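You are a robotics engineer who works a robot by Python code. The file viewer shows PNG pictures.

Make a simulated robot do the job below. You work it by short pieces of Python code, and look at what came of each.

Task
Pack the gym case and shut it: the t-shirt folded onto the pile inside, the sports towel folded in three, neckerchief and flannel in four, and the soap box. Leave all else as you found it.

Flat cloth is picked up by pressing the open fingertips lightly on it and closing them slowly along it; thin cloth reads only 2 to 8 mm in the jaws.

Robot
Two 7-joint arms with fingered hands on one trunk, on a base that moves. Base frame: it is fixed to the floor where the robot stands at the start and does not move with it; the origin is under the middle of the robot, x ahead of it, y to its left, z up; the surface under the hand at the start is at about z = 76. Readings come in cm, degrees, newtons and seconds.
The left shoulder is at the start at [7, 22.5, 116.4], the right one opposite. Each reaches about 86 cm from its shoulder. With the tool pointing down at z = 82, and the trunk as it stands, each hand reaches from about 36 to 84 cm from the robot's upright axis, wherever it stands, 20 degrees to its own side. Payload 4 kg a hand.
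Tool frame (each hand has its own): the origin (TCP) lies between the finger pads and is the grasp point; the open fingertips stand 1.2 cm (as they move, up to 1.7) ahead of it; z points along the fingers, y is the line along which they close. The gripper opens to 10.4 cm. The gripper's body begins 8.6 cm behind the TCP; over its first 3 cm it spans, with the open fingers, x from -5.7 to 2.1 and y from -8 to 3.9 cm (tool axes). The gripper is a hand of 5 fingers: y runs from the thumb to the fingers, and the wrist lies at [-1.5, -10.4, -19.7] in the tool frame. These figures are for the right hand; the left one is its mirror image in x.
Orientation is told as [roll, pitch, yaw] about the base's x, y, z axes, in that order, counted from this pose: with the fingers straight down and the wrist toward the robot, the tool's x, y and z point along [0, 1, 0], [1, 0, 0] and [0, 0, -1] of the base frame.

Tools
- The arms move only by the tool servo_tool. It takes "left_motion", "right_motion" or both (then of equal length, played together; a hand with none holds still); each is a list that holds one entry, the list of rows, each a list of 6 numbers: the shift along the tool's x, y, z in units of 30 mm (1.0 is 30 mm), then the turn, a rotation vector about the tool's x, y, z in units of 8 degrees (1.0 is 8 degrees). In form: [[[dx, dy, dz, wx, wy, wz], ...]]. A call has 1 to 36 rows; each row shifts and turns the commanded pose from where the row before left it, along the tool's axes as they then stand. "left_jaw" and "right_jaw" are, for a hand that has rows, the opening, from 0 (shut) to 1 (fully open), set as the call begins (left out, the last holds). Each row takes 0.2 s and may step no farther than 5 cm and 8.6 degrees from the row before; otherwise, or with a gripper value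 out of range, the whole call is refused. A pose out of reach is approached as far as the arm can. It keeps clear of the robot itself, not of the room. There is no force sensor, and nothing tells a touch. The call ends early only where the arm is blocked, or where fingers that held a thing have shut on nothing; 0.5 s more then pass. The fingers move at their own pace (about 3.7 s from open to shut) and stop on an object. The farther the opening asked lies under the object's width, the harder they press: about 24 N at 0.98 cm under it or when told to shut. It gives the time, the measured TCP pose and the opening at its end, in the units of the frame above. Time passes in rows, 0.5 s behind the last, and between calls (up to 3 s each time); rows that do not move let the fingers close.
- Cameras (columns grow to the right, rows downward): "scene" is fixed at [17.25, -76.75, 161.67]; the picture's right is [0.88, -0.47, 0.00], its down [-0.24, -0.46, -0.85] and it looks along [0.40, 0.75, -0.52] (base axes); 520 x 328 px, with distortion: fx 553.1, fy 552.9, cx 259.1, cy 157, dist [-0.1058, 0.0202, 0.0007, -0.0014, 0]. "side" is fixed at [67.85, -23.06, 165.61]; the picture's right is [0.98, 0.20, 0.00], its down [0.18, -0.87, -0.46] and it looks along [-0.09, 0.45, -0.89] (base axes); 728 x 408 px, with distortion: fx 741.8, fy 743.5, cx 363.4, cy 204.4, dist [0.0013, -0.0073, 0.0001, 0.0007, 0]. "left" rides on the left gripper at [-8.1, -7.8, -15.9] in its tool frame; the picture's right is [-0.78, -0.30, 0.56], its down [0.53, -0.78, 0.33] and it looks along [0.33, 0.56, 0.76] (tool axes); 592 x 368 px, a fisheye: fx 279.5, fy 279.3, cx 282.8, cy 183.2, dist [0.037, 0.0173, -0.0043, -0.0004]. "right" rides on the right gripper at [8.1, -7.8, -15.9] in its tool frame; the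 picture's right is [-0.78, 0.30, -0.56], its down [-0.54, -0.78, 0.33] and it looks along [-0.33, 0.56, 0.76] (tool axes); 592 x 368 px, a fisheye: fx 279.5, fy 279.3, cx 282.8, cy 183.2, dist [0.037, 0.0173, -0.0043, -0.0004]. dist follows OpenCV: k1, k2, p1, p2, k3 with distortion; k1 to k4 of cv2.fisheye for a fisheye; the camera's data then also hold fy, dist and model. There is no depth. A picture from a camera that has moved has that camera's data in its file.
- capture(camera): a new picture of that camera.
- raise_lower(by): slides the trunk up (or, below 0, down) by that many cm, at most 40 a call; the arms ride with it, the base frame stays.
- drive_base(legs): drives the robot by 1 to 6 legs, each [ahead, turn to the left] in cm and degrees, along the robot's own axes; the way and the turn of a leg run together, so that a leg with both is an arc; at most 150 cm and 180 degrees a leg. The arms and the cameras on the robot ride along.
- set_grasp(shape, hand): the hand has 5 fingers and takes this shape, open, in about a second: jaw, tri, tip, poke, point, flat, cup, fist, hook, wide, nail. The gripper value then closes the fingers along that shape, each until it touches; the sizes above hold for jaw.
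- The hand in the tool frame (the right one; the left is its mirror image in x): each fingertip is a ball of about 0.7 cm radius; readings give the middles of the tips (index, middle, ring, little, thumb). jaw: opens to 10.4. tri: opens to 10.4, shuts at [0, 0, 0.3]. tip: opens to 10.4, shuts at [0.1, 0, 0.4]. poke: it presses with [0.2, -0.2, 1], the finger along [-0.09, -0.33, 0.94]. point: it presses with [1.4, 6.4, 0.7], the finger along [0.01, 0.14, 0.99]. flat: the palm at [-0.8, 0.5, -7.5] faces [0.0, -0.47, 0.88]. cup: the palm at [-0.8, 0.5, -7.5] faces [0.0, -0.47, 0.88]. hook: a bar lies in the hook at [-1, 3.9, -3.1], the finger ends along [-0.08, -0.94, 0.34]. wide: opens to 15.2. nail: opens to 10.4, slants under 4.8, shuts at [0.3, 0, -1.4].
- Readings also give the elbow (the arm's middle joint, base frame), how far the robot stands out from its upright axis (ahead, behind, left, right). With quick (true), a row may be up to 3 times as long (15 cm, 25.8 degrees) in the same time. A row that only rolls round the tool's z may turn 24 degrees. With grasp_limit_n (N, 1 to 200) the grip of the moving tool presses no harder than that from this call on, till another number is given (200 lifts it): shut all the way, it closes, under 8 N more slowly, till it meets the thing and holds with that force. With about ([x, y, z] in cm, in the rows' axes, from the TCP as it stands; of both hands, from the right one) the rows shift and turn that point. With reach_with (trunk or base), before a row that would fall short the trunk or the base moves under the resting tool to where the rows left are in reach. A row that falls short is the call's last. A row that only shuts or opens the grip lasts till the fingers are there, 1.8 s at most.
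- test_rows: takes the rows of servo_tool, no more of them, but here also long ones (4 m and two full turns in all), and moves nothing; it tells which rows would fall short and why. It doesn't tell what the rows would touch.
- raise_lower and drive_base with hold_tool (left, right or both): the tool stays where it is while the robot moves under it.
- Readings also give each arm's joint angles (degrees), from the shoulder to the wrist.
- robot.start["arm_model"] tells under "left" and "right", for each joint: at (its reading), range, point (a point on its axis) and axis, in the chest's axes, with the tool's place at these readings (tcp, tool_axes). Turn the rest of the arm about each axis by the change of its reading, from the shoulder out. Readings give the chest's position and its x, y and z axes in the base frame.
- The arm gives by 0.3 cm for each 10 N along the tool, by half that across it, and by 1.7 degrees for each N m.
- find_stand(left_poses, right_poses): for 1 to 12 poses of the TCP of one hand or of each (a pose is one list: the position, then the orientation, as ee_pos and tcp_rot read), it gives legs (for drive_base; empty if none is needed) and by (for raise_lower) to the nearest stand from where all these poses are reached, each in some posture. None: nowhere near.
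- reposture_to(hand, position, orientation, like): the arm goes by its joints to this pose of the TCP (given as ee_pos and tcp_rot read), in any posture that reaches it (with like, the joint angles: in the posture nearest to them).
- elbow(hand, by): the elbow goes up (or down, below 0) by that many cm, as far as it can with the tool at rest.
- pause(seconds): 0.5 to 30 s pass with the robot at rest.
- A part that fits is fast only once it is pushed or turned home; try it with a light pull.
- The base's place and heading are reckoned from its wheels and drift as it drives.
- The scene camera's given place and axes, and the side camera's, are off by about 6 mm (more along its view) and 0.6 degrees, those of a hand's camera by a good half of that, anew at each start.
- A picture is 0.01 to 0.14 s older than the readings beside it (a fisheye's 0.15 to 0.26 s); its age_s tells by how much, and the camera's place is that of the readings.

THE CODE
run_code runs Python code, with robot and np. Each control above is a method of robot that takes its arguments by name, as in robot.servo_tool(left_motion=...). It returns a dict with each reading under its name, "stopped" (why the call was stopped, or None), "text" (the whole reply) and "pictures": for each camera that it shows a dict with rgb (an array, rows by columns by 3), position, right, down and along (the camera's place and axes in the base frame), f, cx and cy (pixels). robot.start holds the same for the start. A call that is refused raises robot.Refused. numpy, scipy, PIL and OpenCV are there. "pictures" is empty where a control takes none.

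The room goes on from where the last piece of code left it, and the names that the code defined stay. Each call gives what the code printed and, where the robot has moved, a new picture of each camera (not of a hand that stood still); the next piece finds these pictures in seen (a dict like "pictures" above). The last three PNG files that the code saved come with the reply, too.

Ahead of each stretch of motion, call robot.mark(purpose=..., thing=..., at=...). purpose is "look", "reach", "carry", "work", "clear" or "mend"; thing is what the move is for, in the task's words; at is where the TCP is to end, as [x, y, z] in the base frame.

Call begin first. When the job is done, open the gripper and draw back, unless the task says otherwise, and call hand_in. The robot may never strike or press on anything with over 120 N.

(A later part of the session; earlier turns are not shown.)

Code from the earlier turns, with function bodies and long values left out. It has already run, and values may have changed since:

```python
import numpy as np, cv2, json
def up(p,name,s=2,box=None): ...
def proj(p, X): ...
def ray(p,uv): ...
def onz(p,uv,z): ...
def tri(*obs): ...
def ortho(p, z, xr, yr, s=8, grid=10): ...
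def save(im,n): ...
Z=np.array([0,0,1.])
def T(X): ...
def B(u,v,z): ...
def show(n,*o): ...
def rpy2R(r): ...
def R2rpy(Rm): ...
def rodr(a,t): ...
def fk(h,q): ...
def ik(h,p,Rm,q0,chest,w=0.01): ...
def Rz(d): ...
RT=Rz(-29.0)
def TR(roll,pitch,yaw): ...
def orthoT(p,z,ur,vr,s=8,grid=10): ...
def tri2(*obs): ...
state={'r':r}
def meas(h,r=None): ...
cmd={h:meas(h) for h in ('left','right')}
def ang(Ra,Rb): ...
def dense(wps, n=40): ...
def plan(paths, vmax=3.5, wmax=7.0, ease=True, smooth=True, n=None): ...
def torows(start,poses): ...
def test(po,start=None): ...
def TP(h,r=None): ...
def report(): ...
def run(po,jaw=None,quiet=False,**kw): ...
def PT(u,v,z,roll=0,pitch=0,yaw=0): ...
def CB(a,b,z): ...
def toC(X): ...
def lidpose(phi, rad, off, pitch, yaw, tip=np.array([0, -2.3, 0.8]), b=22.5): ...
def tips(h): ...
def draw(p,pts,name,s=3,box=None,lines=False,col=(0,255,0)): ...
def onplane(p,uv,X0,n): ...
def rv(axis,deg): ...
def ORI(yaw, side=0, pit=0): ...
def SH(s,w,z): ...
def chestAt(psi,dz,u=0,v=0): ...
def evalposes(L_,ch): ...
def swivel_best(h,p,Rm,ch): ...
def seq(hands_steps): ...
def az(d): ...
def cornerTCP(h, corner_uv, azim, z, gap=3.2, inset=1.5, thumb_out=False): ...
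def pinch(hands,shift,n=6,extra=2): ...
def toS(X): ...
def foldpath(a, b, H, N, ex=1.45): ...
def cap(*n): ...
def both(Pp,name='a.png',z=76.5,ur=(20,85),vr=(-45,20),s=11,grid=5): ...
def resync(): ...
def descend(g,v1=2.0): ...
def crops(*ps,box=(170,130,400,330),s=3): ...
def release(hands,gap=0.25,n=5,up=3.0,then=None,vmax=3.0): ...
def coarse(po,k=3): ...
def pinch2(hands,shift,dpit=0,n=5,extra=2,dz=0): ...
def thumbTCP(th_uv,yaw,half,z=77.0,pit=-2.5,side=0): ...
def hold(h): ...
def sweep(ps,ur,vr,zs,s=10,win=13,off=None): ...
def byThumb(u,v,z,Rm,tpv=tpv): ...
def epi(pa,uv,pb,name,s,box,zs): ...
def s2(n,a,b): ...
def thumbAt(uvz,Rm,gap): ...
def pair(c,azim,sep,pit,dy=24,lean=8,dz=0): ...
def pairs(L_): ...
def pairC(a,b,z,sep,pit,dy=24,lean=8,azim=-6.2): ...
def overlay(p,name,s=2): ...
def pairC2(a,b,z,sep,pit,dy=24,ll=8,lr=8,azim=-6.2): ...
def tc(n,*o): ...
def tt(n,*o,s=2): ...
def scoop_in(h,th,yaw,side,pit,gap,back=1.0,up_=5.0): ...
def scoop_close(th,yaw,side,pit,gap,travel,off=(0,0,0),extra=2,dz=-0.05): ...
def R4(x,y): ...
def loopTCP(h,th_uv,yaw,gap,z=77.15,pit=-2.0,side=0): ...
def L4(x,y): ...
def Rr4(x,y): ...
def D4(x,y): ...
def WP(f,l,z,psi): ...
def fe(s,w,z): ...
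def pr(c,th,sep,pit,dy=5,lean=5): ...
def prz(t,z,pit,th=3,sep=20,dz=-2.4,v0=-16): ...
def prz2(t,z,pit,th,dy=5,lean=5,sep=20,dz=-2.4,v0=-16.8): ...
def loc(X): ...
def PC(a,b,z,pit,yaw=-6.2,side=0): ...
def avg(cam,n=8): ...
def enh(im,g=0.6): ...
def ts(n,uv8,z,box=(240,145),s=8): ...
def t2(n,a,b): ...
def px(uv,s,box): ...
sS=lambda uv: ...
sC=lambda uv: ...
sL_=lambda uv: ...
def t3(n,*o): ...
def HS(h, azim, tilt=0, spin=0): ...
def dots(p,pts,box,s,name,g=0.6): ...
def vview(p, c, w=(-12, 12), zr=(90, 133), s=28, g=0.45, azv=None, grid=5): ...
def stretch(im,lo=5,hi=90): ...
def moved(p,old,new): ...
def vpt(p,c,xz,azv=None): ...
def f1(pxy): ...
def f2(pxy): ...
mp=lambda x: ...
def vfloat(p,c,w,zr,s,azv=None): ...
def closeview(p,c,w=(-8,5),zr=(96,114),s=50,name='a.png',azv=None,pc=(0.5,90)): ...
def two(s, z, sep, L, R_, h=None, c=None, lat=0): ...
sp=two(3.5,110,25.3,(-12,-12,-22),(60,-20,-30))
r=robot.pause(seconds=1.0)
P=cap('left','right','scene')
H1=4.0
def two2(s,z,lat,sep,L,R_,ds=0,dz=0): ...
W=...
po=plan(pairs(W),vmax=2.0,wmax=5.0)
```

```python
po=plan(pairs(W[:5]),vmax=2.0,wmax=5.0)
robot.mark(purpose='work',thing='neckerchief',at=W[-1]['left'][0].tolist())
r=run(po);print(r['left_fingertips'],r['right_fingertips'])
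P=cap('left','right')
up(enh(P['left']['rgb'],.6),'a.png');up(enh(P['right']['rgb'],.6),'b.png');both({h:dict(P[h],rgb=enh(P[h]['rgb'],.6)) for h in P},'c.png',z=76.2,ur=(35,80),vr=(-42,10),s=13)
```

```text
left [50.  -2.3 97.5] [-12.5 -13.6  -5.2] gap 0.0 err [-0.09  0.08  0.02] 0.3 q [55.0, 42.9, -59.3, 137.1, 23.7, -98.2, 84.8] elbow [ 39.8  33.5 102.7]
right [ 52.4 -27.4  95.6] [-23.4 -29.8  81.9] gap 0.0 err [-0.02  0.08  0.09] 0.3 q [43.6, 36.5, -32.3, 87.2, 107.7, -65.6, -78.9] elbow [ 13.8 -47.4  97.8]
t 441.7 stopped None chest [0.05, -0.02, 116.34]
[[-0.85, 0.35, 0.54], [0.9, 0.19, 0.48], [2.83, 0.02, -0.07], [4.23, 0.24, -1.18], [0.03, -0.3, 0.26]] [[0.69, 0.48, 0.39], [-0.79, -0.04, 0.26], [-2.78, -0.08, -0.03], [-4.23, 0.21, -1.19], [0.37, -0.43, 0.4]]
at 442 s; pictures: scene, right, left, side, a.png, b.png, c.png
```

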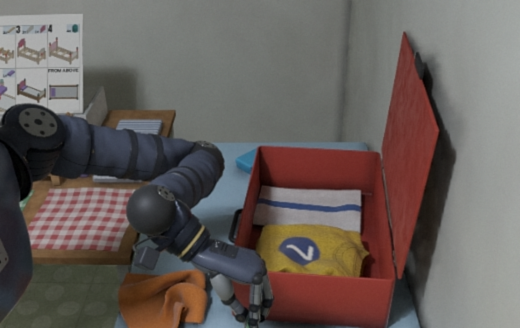

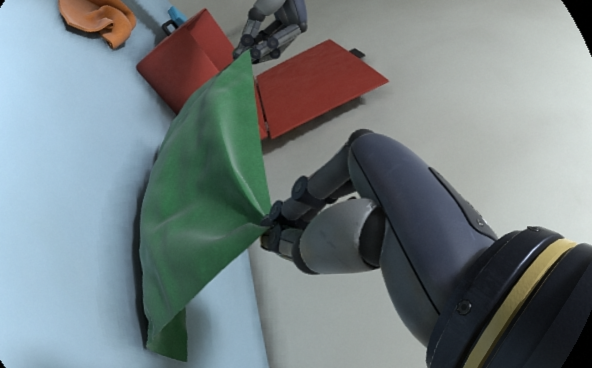

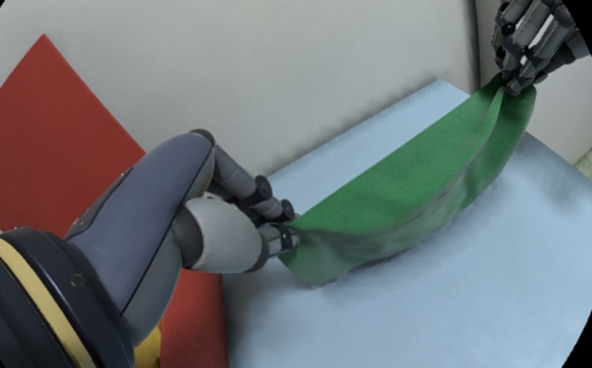

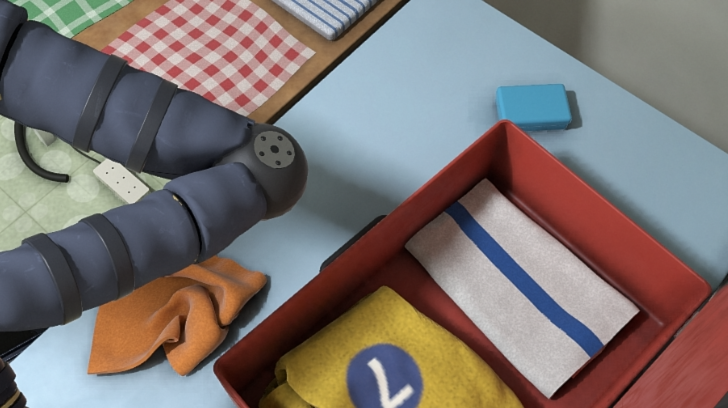

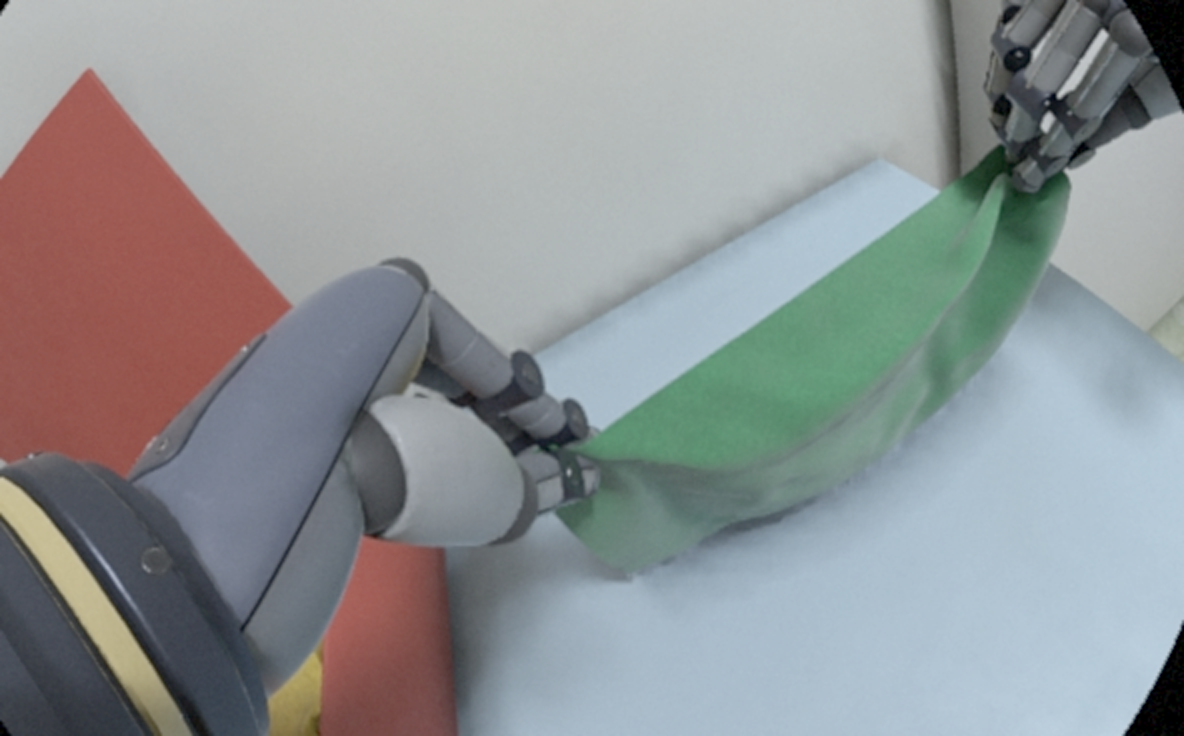

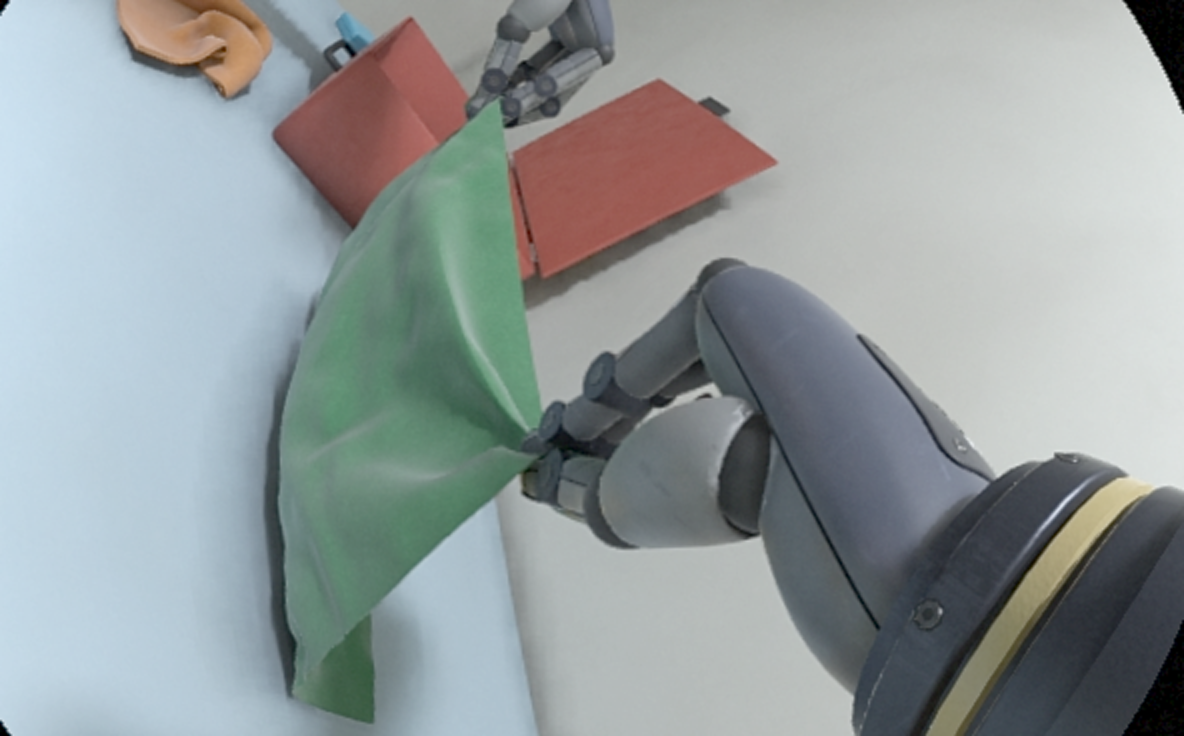

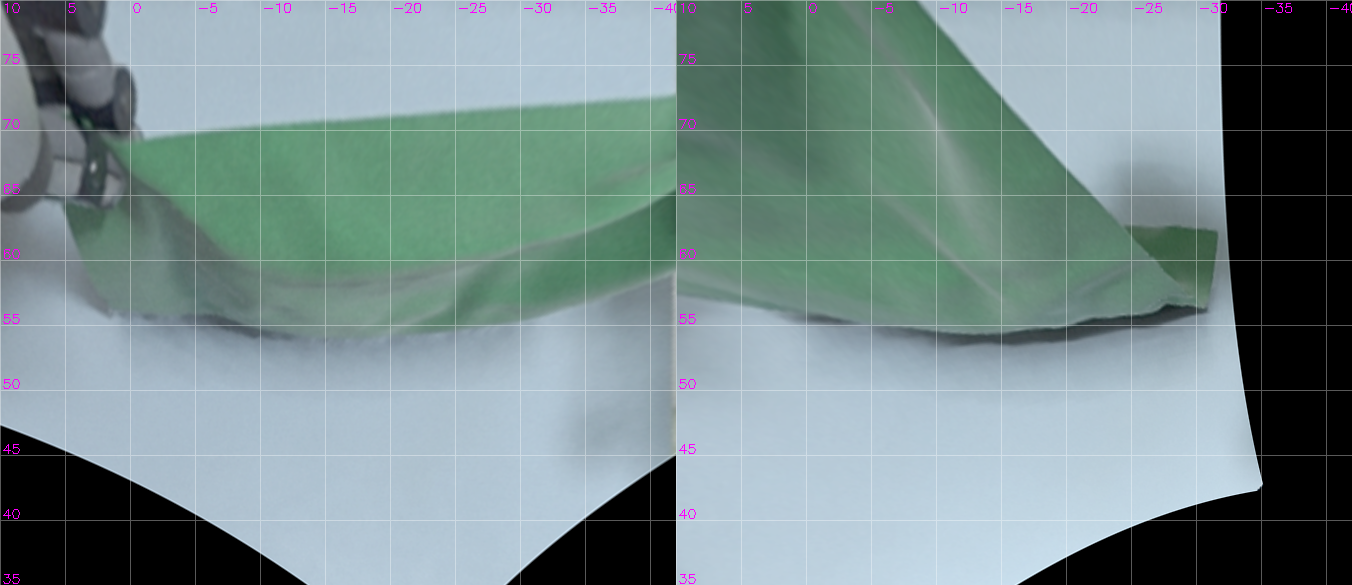

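```python
W2=[two2(-20,93.2,0.3,25.2,(-18,-12,-6),(66,-20,-32),1.0,-1.8),
    two2(-26.3,86.5,0,25.2,(-26,-12,3),(66,-18,-28),1.3,-1.4)]
po=plan(pairs(W2),vmax=1.8,wmax=5.0)
t=test(po);print(len(po['left']),t[:200])
if 'every row' in t:
    robot.mark(purpose='work',thing='neckerchief',at=W2[-1]['left'][0].tolist())
    r=run(po);print(r['left_fingertips'],r['right_fingertips'])
    P=cap('left','right')
    up(enh(P['left']['rgb'],.6),'a.png');up(enh(P['right']['rgb'],.6),'b.png');both({h:dict(P[h],rgb=enh(P[h]['rgb'],.6)) for h in P},'c.png',z=76.2,ur=(32,72),vr=(-40,10),s=14)
```

```text
11 every row is in reach
left fingertips at the last pose, as now bent (base frame): [[30.6, -22.8, 86.2], [31.8, -21.6, 85.9], [33.2, -20.2, 85.9], [34.7, -19.4, 86.8], [30.8, -21.7, 86.2]]
right finger
left [37.8 -4.1 86.5] [-11.9   3.  -22.8] gap 0.0 err [-0.09  0.12  0.02] 0.2 q [43.5, 42.5, -68.5, 140.4, 26.9, -89.4, 80.6] elbow [36.7 34.2 98.3]
right [ 40.9 -29.3  85.2] [-20.3 -26.8  79.6] gap 0.0 err [-0.04  0.04  0.11] 0.4 q [18.8, 49.3, -26.9, 101.9, 110.5, -58.6, -87.3] elbow [  1.5 -49.5  95.9]
t 444.6 stopped None chest [0.01, -0.02, 116.35]
[[-0.85, 0.35, 0.54], [1.0, 0.33, 0.45], [2.83, 0.02, -0.07], [4.23, 0.24, -1.18], [0.14, -0.22, 0.3]] [[0.69, 0.48, 0.39], [-0.79, -0.04, 0.26], [-2.78, -0.08, -0.03], [-4.23, 0.21, -1.19], [0.37, -0.43, 0.4]]
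at 445 s; pictures: scene, right, left, side, a.png, b.png, c.png
```

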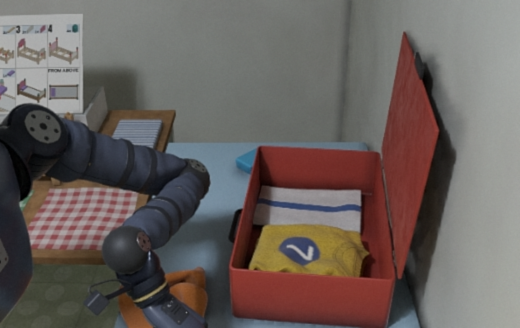

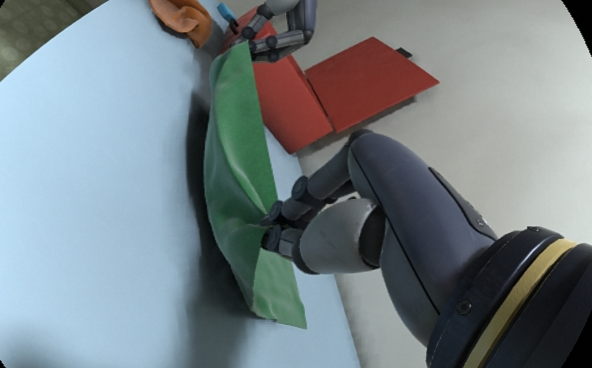

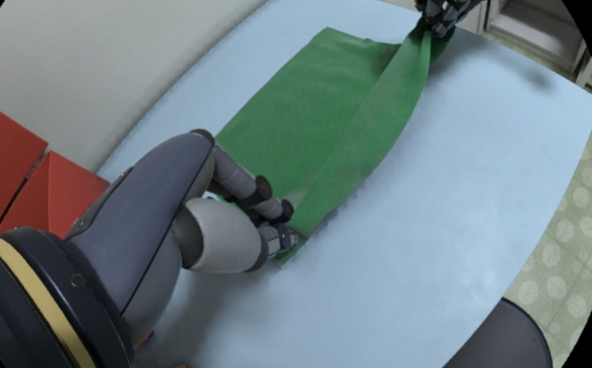

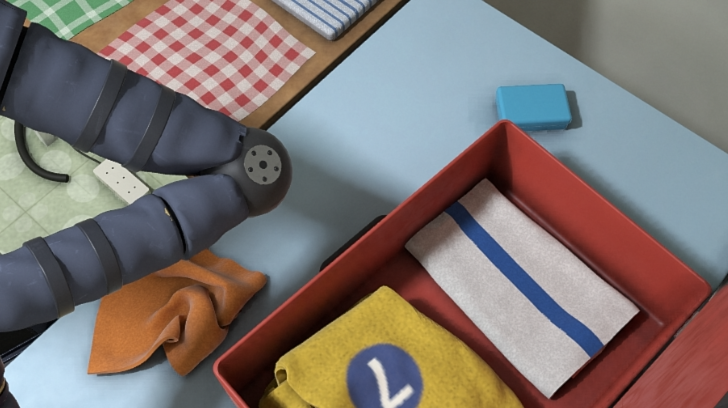

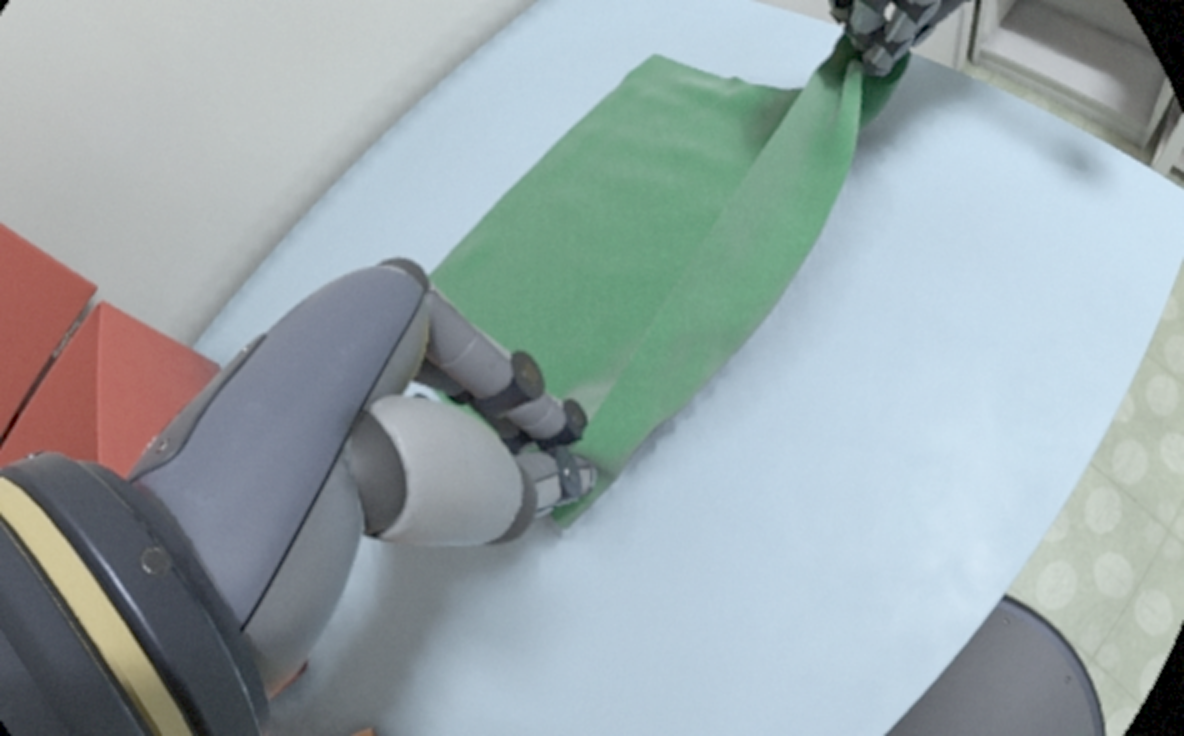

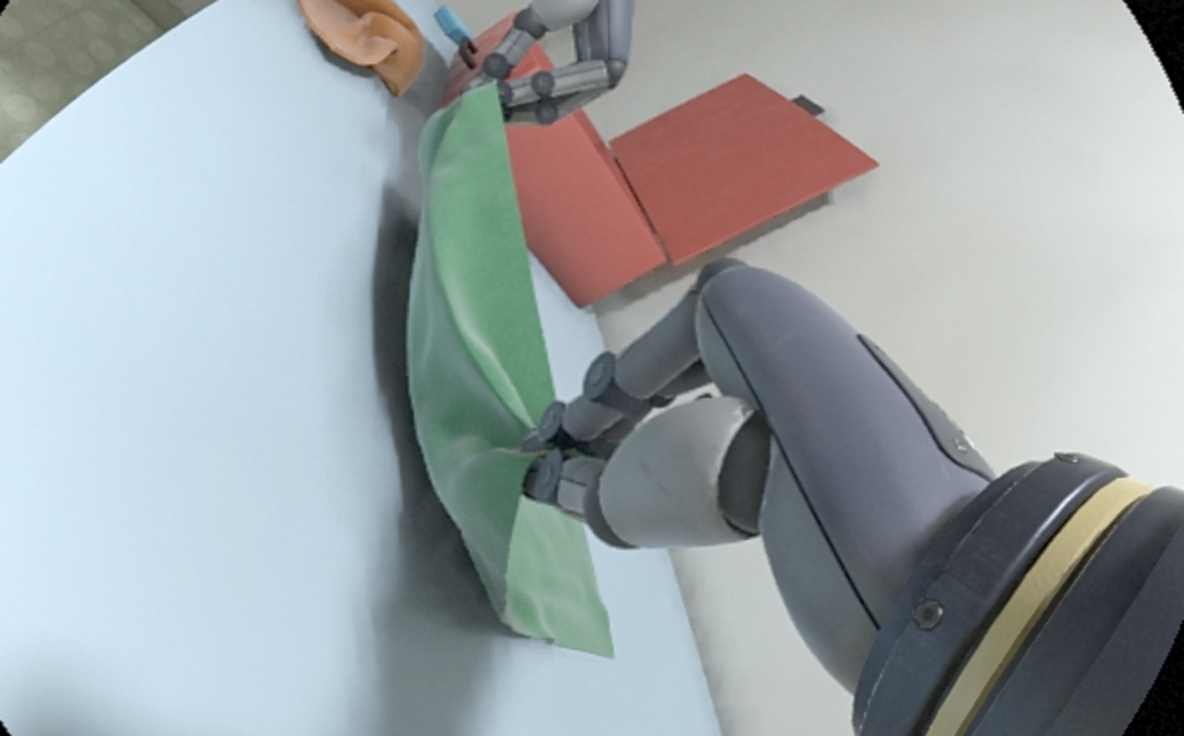

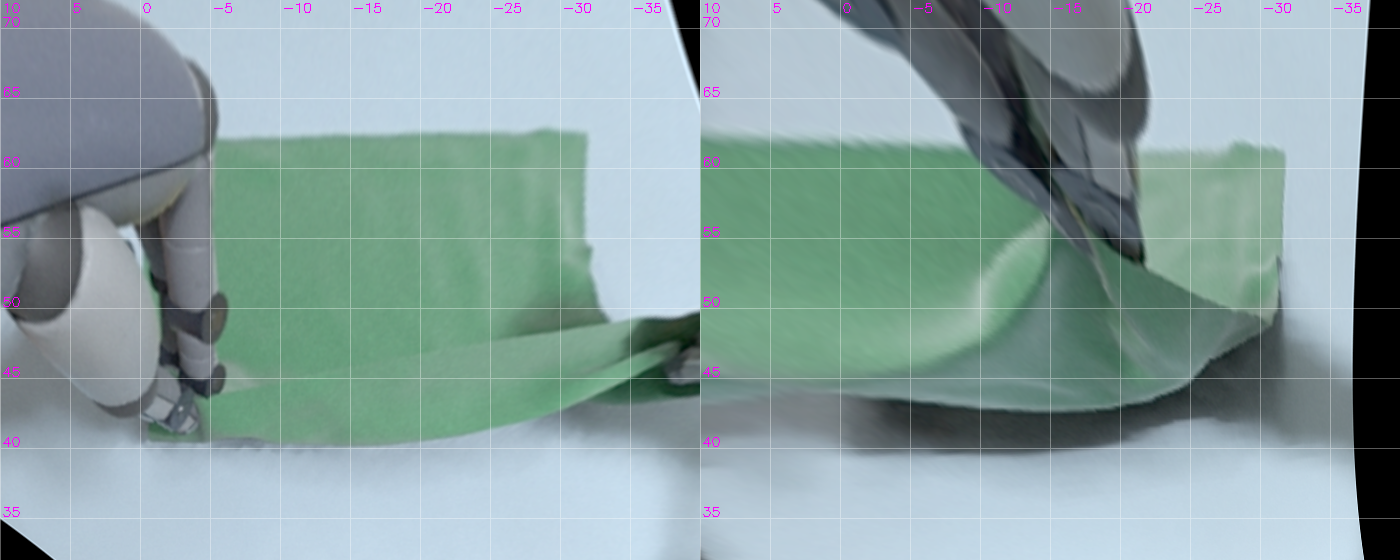

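```python
def LR(l,lo,r_,ro): return {'left':(B(*l),ORI(*lo)),'right':(B(*r_),ORI(*ro))}
W3=[LR((44,-3.6,86.2),(-18,-12,5),(45.5,-29.2,84.8),(70,-17,-28)),
    LR((51,-3.1,84.8),(-13,-13,10),(51,-29.1,83.4),(71,-16,-28)),
    LR((56.5,-2.8,81.8),(-9,-14,16),(55.2,-29.0,81.0),(72,-15,-28)),
    LR((59.3,-2.7,79.0),(-8,-14,18),(57.4,-29.0,79.0),(72,-15,-28))]
po=plan(pairs(W3),vmax=1.6,wmax=5.0)
t=test(po);print(len(po['left']),t[:200])
if 'every row' in t:
    robot.mark(purpose='work',thing='neckerchief',at=W3[-1]['left'][0].tolist())
    r=run(po);print(r['left_fingertips'],r['right_fingertips'])
    P={h:avg(h,4) for h in ('left','right')}
    up(enh(P['left']['rgb'],.6),'a.png');up(enh(P['right']['rgb'],.6),'b.png');both({h:dict(P[h],rgb=enh(P[h]['rgb'],.6)) for h in P},'c.png',z=76.4,ur=(38,70),vr=(-37,6),s=17)
```

```text
17 every row is in reach
left fingertips at the last pose, as now bent (base frame): [[50.2, -31.9, 78.7], [51.2, -30.6, 78.2], [52.2, -28.8, 78.4], [53.7, -27.8, 79.0], [50.4, -30.8, 78.8]]
right finger
left [59.2 -2.7 79.1] [-14.8  17.3 -12.4] gap 0.0 err [-0.08  0.03  0.08] 0.2 q [50.4, 36.8, -60.2, 89.3, 51.9, -70.1, 56.0] elbow [39.5 30.7 99.7]
right [ 57.3 -28.9  79. ] [-16.9 -26.9  79.8] gap 0.0 err [-0.09  0.14  0.03] 0.1 q [46.3, 21.7, -36.8, 49.2, 106.1, -71.0, -104.1] elbow [ 19.5 -41.1  96.1]
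t 448.6 stopped None chest [0.03, -0.03, 116.41]
[[-0.78, 0.3, 0.4], [0.91, 0.53, 0.52], [2.83, 0.02, -0.07], [4.23, 0.24, -1.18], [0.15, -0.13, 0.15]] [[0.69, 0.48, 0.39], [-0.79, -0.04, 0.26], [-2.78, -0.08, -0.03], [-4.23, 0.21, -1.19], [0.37, -0.43, 0.4]]
at 449 s; pictures: scene, right, left, side, a.png, b.png, c.png
```

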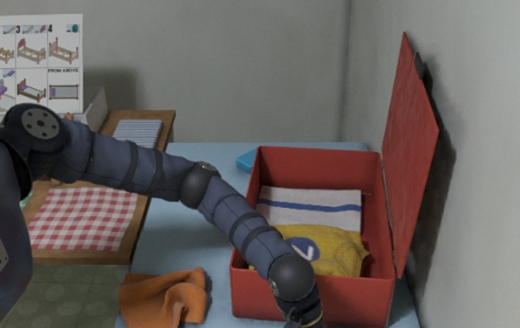

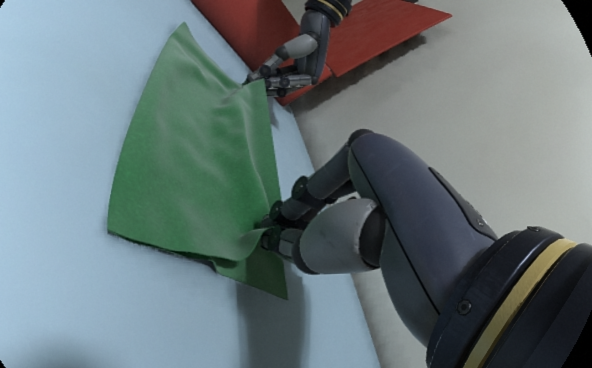

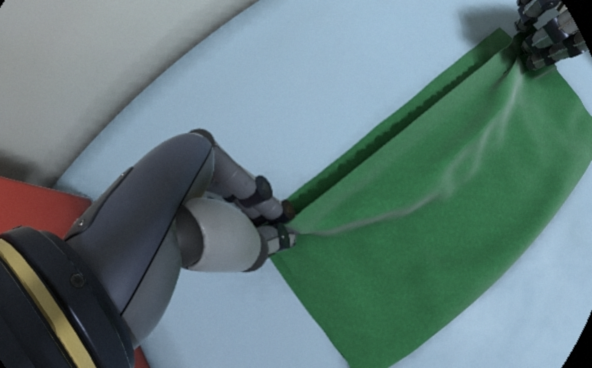

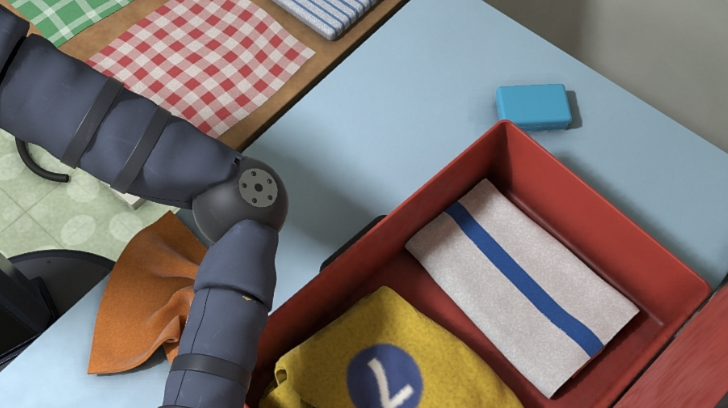

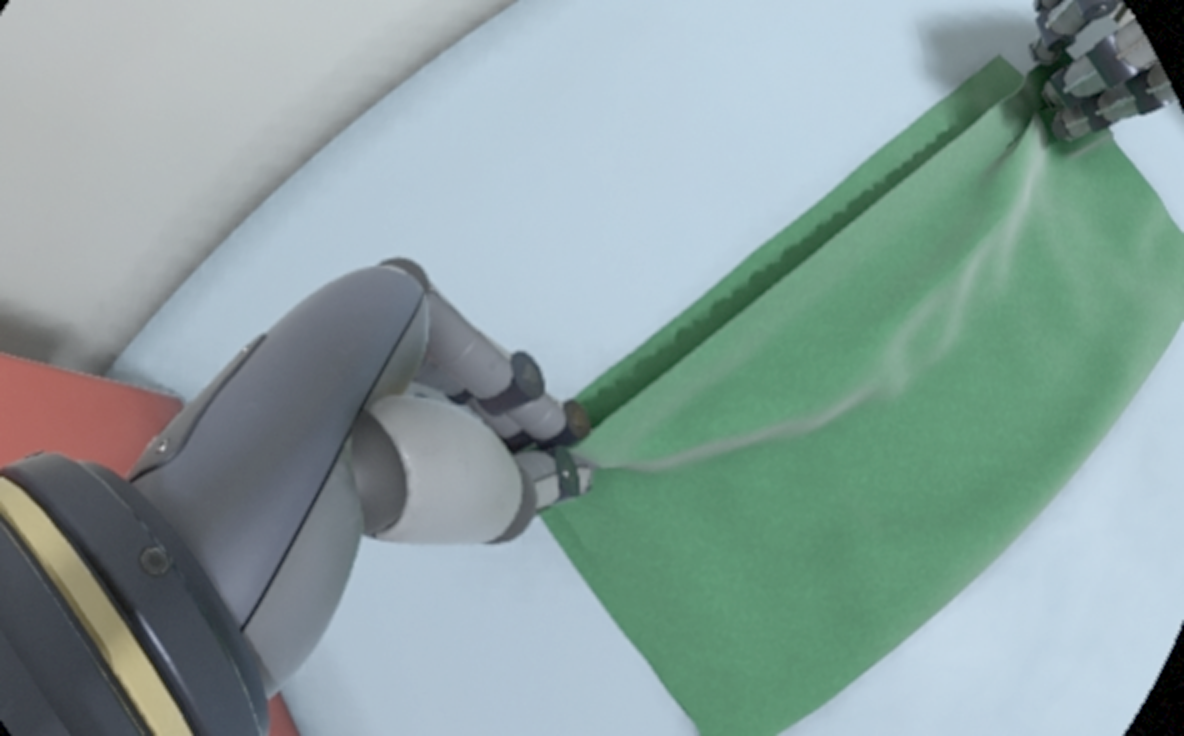

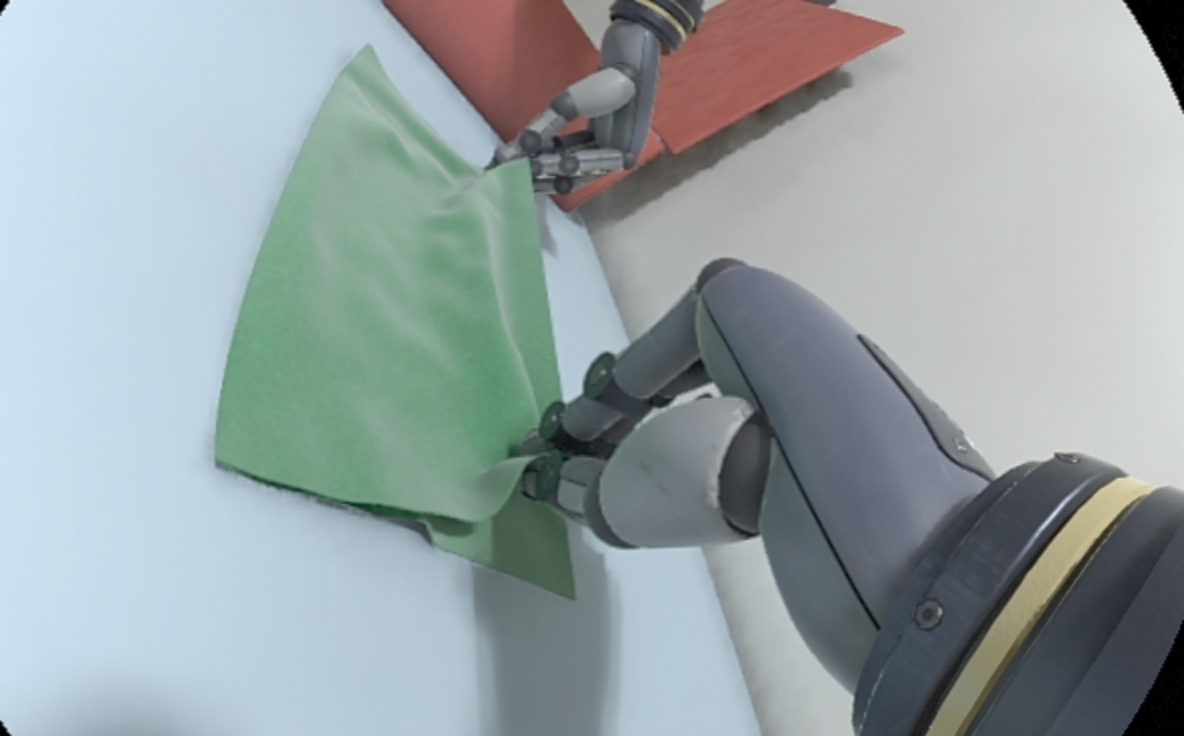

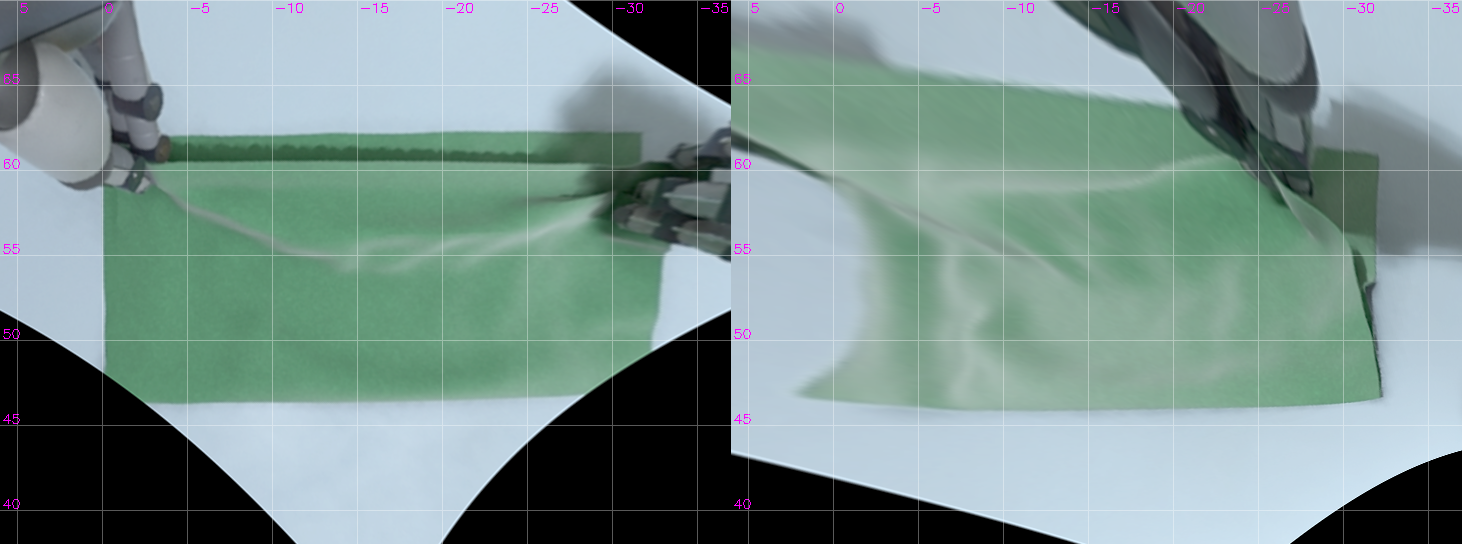

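```python
pl,Rl_=cmd['left'];pr_,Rr_=cmd['right']
dl=[(0.2,0,-0.3),(0.4,0,-0.5),(0.7,0,-0.6),(1.3,0,-0.6),(2.2,0.1,-0.4),(3.2,0.2,0.2),(3.9,0.3,1.4),(4.0,0.4,3.2),(3.6,0.4,5.0),(3.2,0.4,6.0)]
dr=[(0,-0.1,-0.2),(0.1,-0.2,-0.4),(0.2,-0.3,-0.4),(0.3,-0.6,-0.3),(0.4,-1.2,0),(0.5,-1.9,0.6),(0.4,-2.4,1.7),(0.1,-2.5,3.3),(-0.4,-2.3,5.0),(-0.8,-2.0,6.0)]
po={'left':[(pl+RT@np.array(d_),Rl_) for d_ in dl],'right':[(pr_+RT@np.array(d_),Rr_) for d_ in dr]}
t=test(po);print(t[:100])
robot.mark(purpose='clear',thing='neckerchief',at=po['left'][-1][0].tolist())
r=run(po,{'left':0.40,'right':0.40})
P={h:avg(h,4) for h in ('left','right')}
up(enh(P['left']['rgb'],.6),'a.png');up(enh(P['right']['rgb'],.6),'b.png');both({h:dict(P[h],rgb=enh(P[h]['rgb'],.6)) for h in P},'c.png',z=76.4,ur=(38,70),vr=(-37,6),s=17)
```

```text
every row is in reach
left fingertips at the last pose, as now bent (base frame): [[53.1, -33.0, 84.
left [62.4 -2.2 85. ] [-14.7  17.2 -12.3] gap 4.22 err [-0.12  0.1   0.01] 0.3 q [57.4, 36.6, -58.2, 86.3, 57.3, -75.3, 52.3] elbow [ 41.3  30.1 102.4]
right [ 56.5 -30.9  85.1] [-16.9 -26.8  79.8] gap 4.02 err [-0.1   0.05  0.13] 0.2 q [48.1, 27.6, -36.5, 58.8, 107.4, -72.8, -95.4] elbow [ 18.2 -44.   97.7]
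t 451.1 stopped None chest [0.02, -0.02, 116.36]
at 451 s; pictures: scene, right, left, side, a.png, b.png, c.png
```

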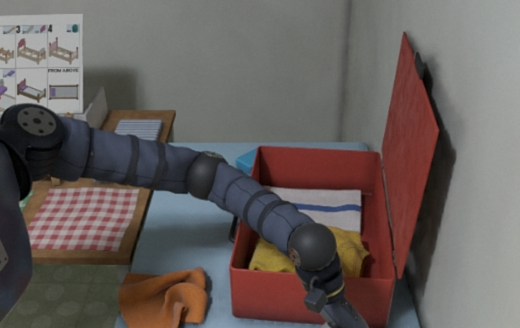

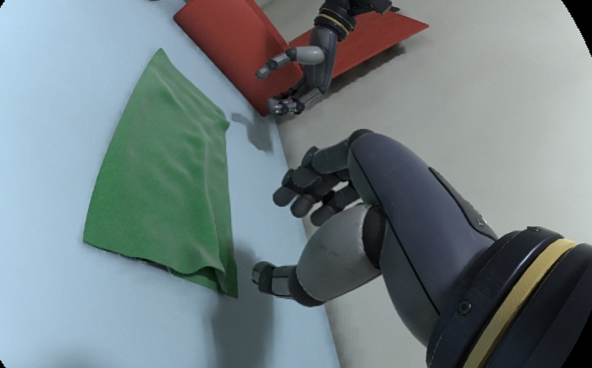

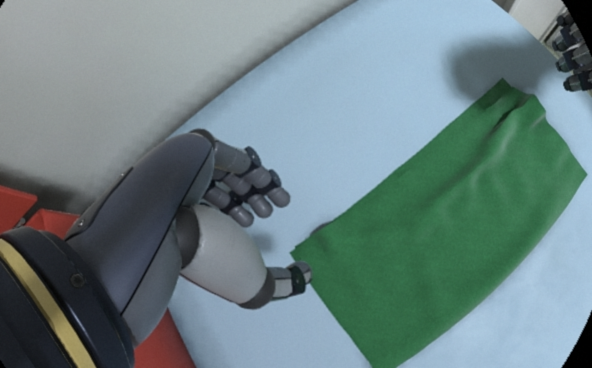

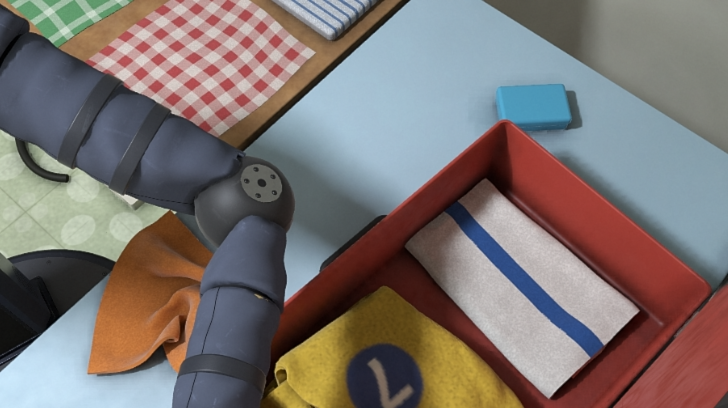

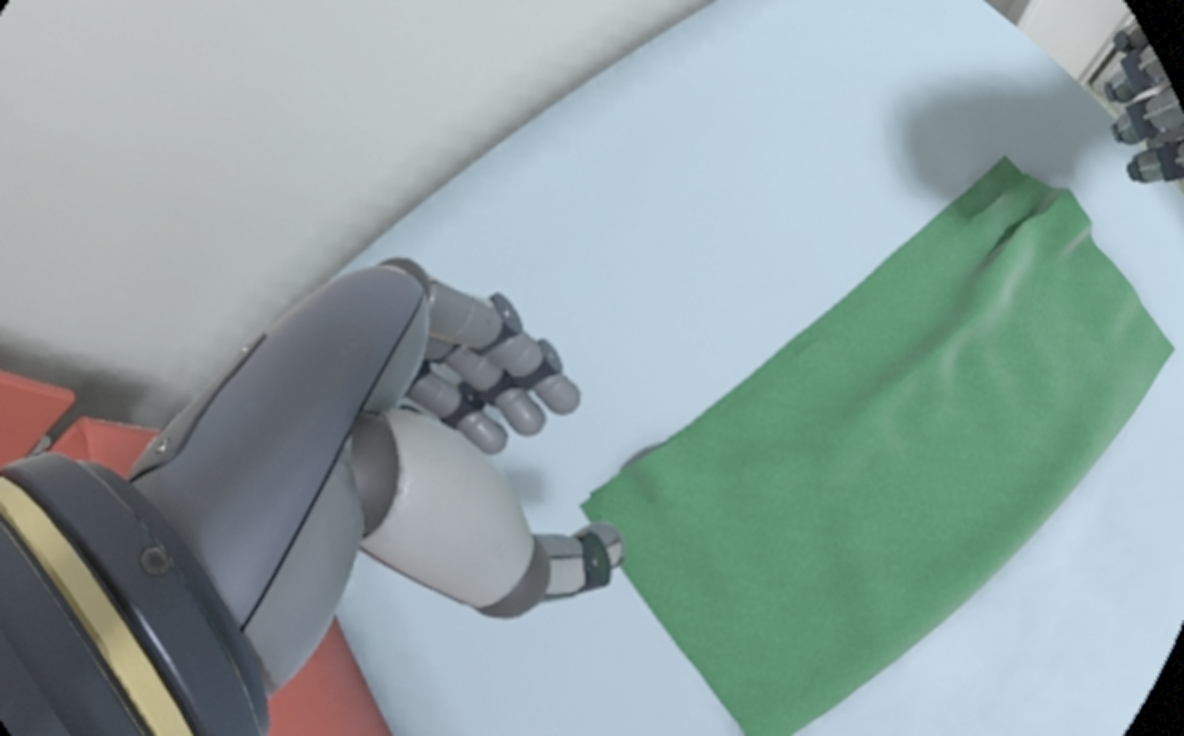

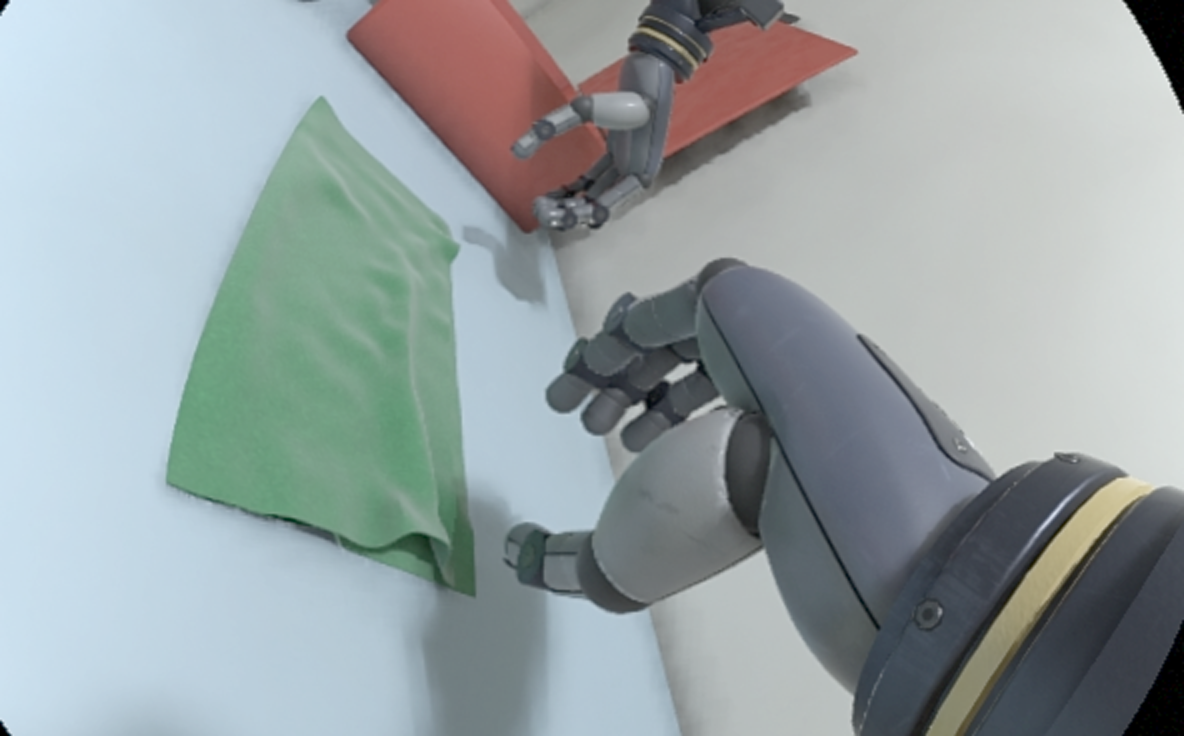

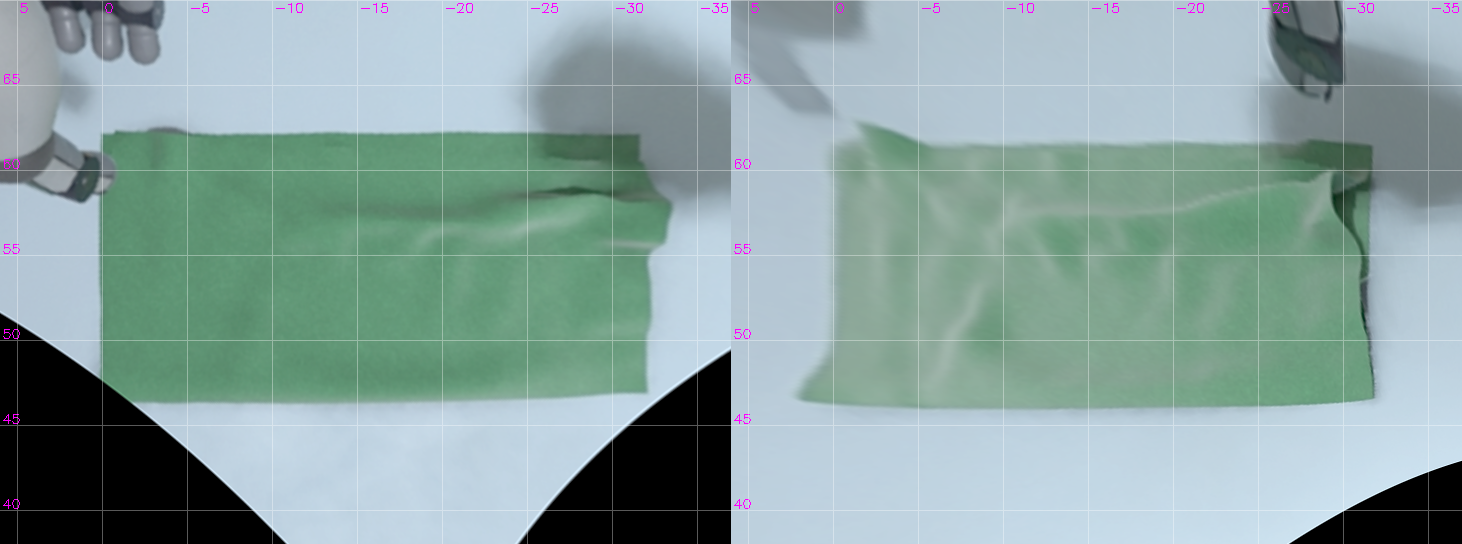

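```python
gL=loopTCP('left',(59.5,-2.0),-90,4.2,z=77.05,pit=-2)
def fold2grips(ry):
    thR=np.array([45.0,-1.9,76.65])
    Rm=ORI(ry,0,-2.0);return thR,thumbAt(thR,Rm,4.0)
for ry in (0,-15,-30):
    thR,gR=fold2grips(ry)
    po=plan({'left':[(B(61.5,-3.5,85),ORI(-50,-7,6)),(gL[0]+Z*5,gL[1]),gL],'right':[(B(50,-18,86.5),ORI(30,-6,-14)),(gR[0]+Z*5,gR[1]),gR]},vmax=3,wmax=7)
    print(ry,T(gR[0]),len(po['left']),test(po).split('\n')[0])
```

```text
0 [47.8 -1.9 77. ] 17 every row is in reach
-15 [47.7 -2.6 77. ] 18 every row is in reach
-30 [47.4 -3.3 77. ] 20 every row is in reach
at 451 s; pictures: scene, side
```

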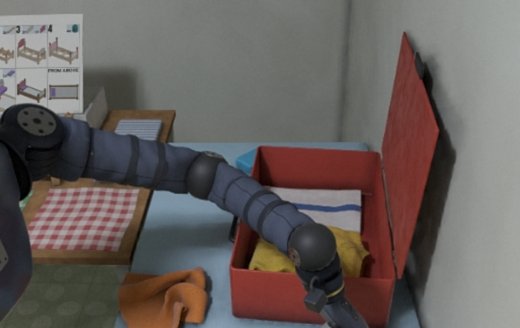

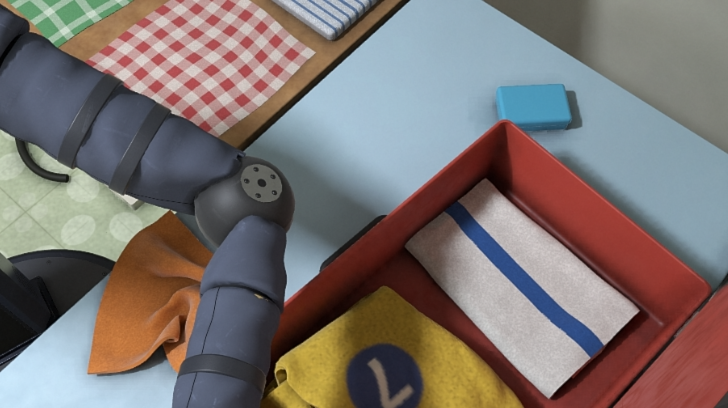

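```python
thR,gR=fold2grips(-5)
po=plan({'left':[(B(61.5,-3.5,85),ORI(-50,-7,6)),(gL[0]+Z*4,gL[1])],'right':[(B(50,-17,86.5),ORI(28,-6,-14)),(gR[0]+Z*4,gR[1])]},vmax=3,wmax=7)
robot.mark(purpose='reach',thing='neckerchief',at=gL[0].tolist())
r=run(po,{'left':0.404,'right':0.385})
P={h:avg(h,4) for h in ('left','right')}
up(enh(P['left']['rgb'],.6),'a.png');up(enh(P['right']['rgb'],.6),'b.png');both({h:dict(P[h],rgb=enh(P[h]['rgb'],.6)) for h in P},'c.png',z=76.35,ur=(42,66),vr=(-16,4),s=32,grid=2)
```

```text
left [59.4 -4.8 81.1] [  0.3  -2.  -90.2] gap 4.22 err [-0.06  0.1   0.02] 0.4 q [53.7, 35.5, -59.2, 79.2, 86.2, -61.4, -44.4] elbow [ 40.5  29.7 100.7]
right [47.7 -2.  81.1] [-0.1 -2.  -4.9] gap 3.91 err [-0.04  0.11  0.09] 0.1 q [32.4, -3.2, -61.6, 98.4, -3.2, -91.8, 51.3] elbow [ 18.8 -25.5  89.1]
t 454.6 stopped None chest [0.05, -0.01, 116.35]
at 455 s; pictures: scene, right, left, side, a.png, b.png, c.png
```

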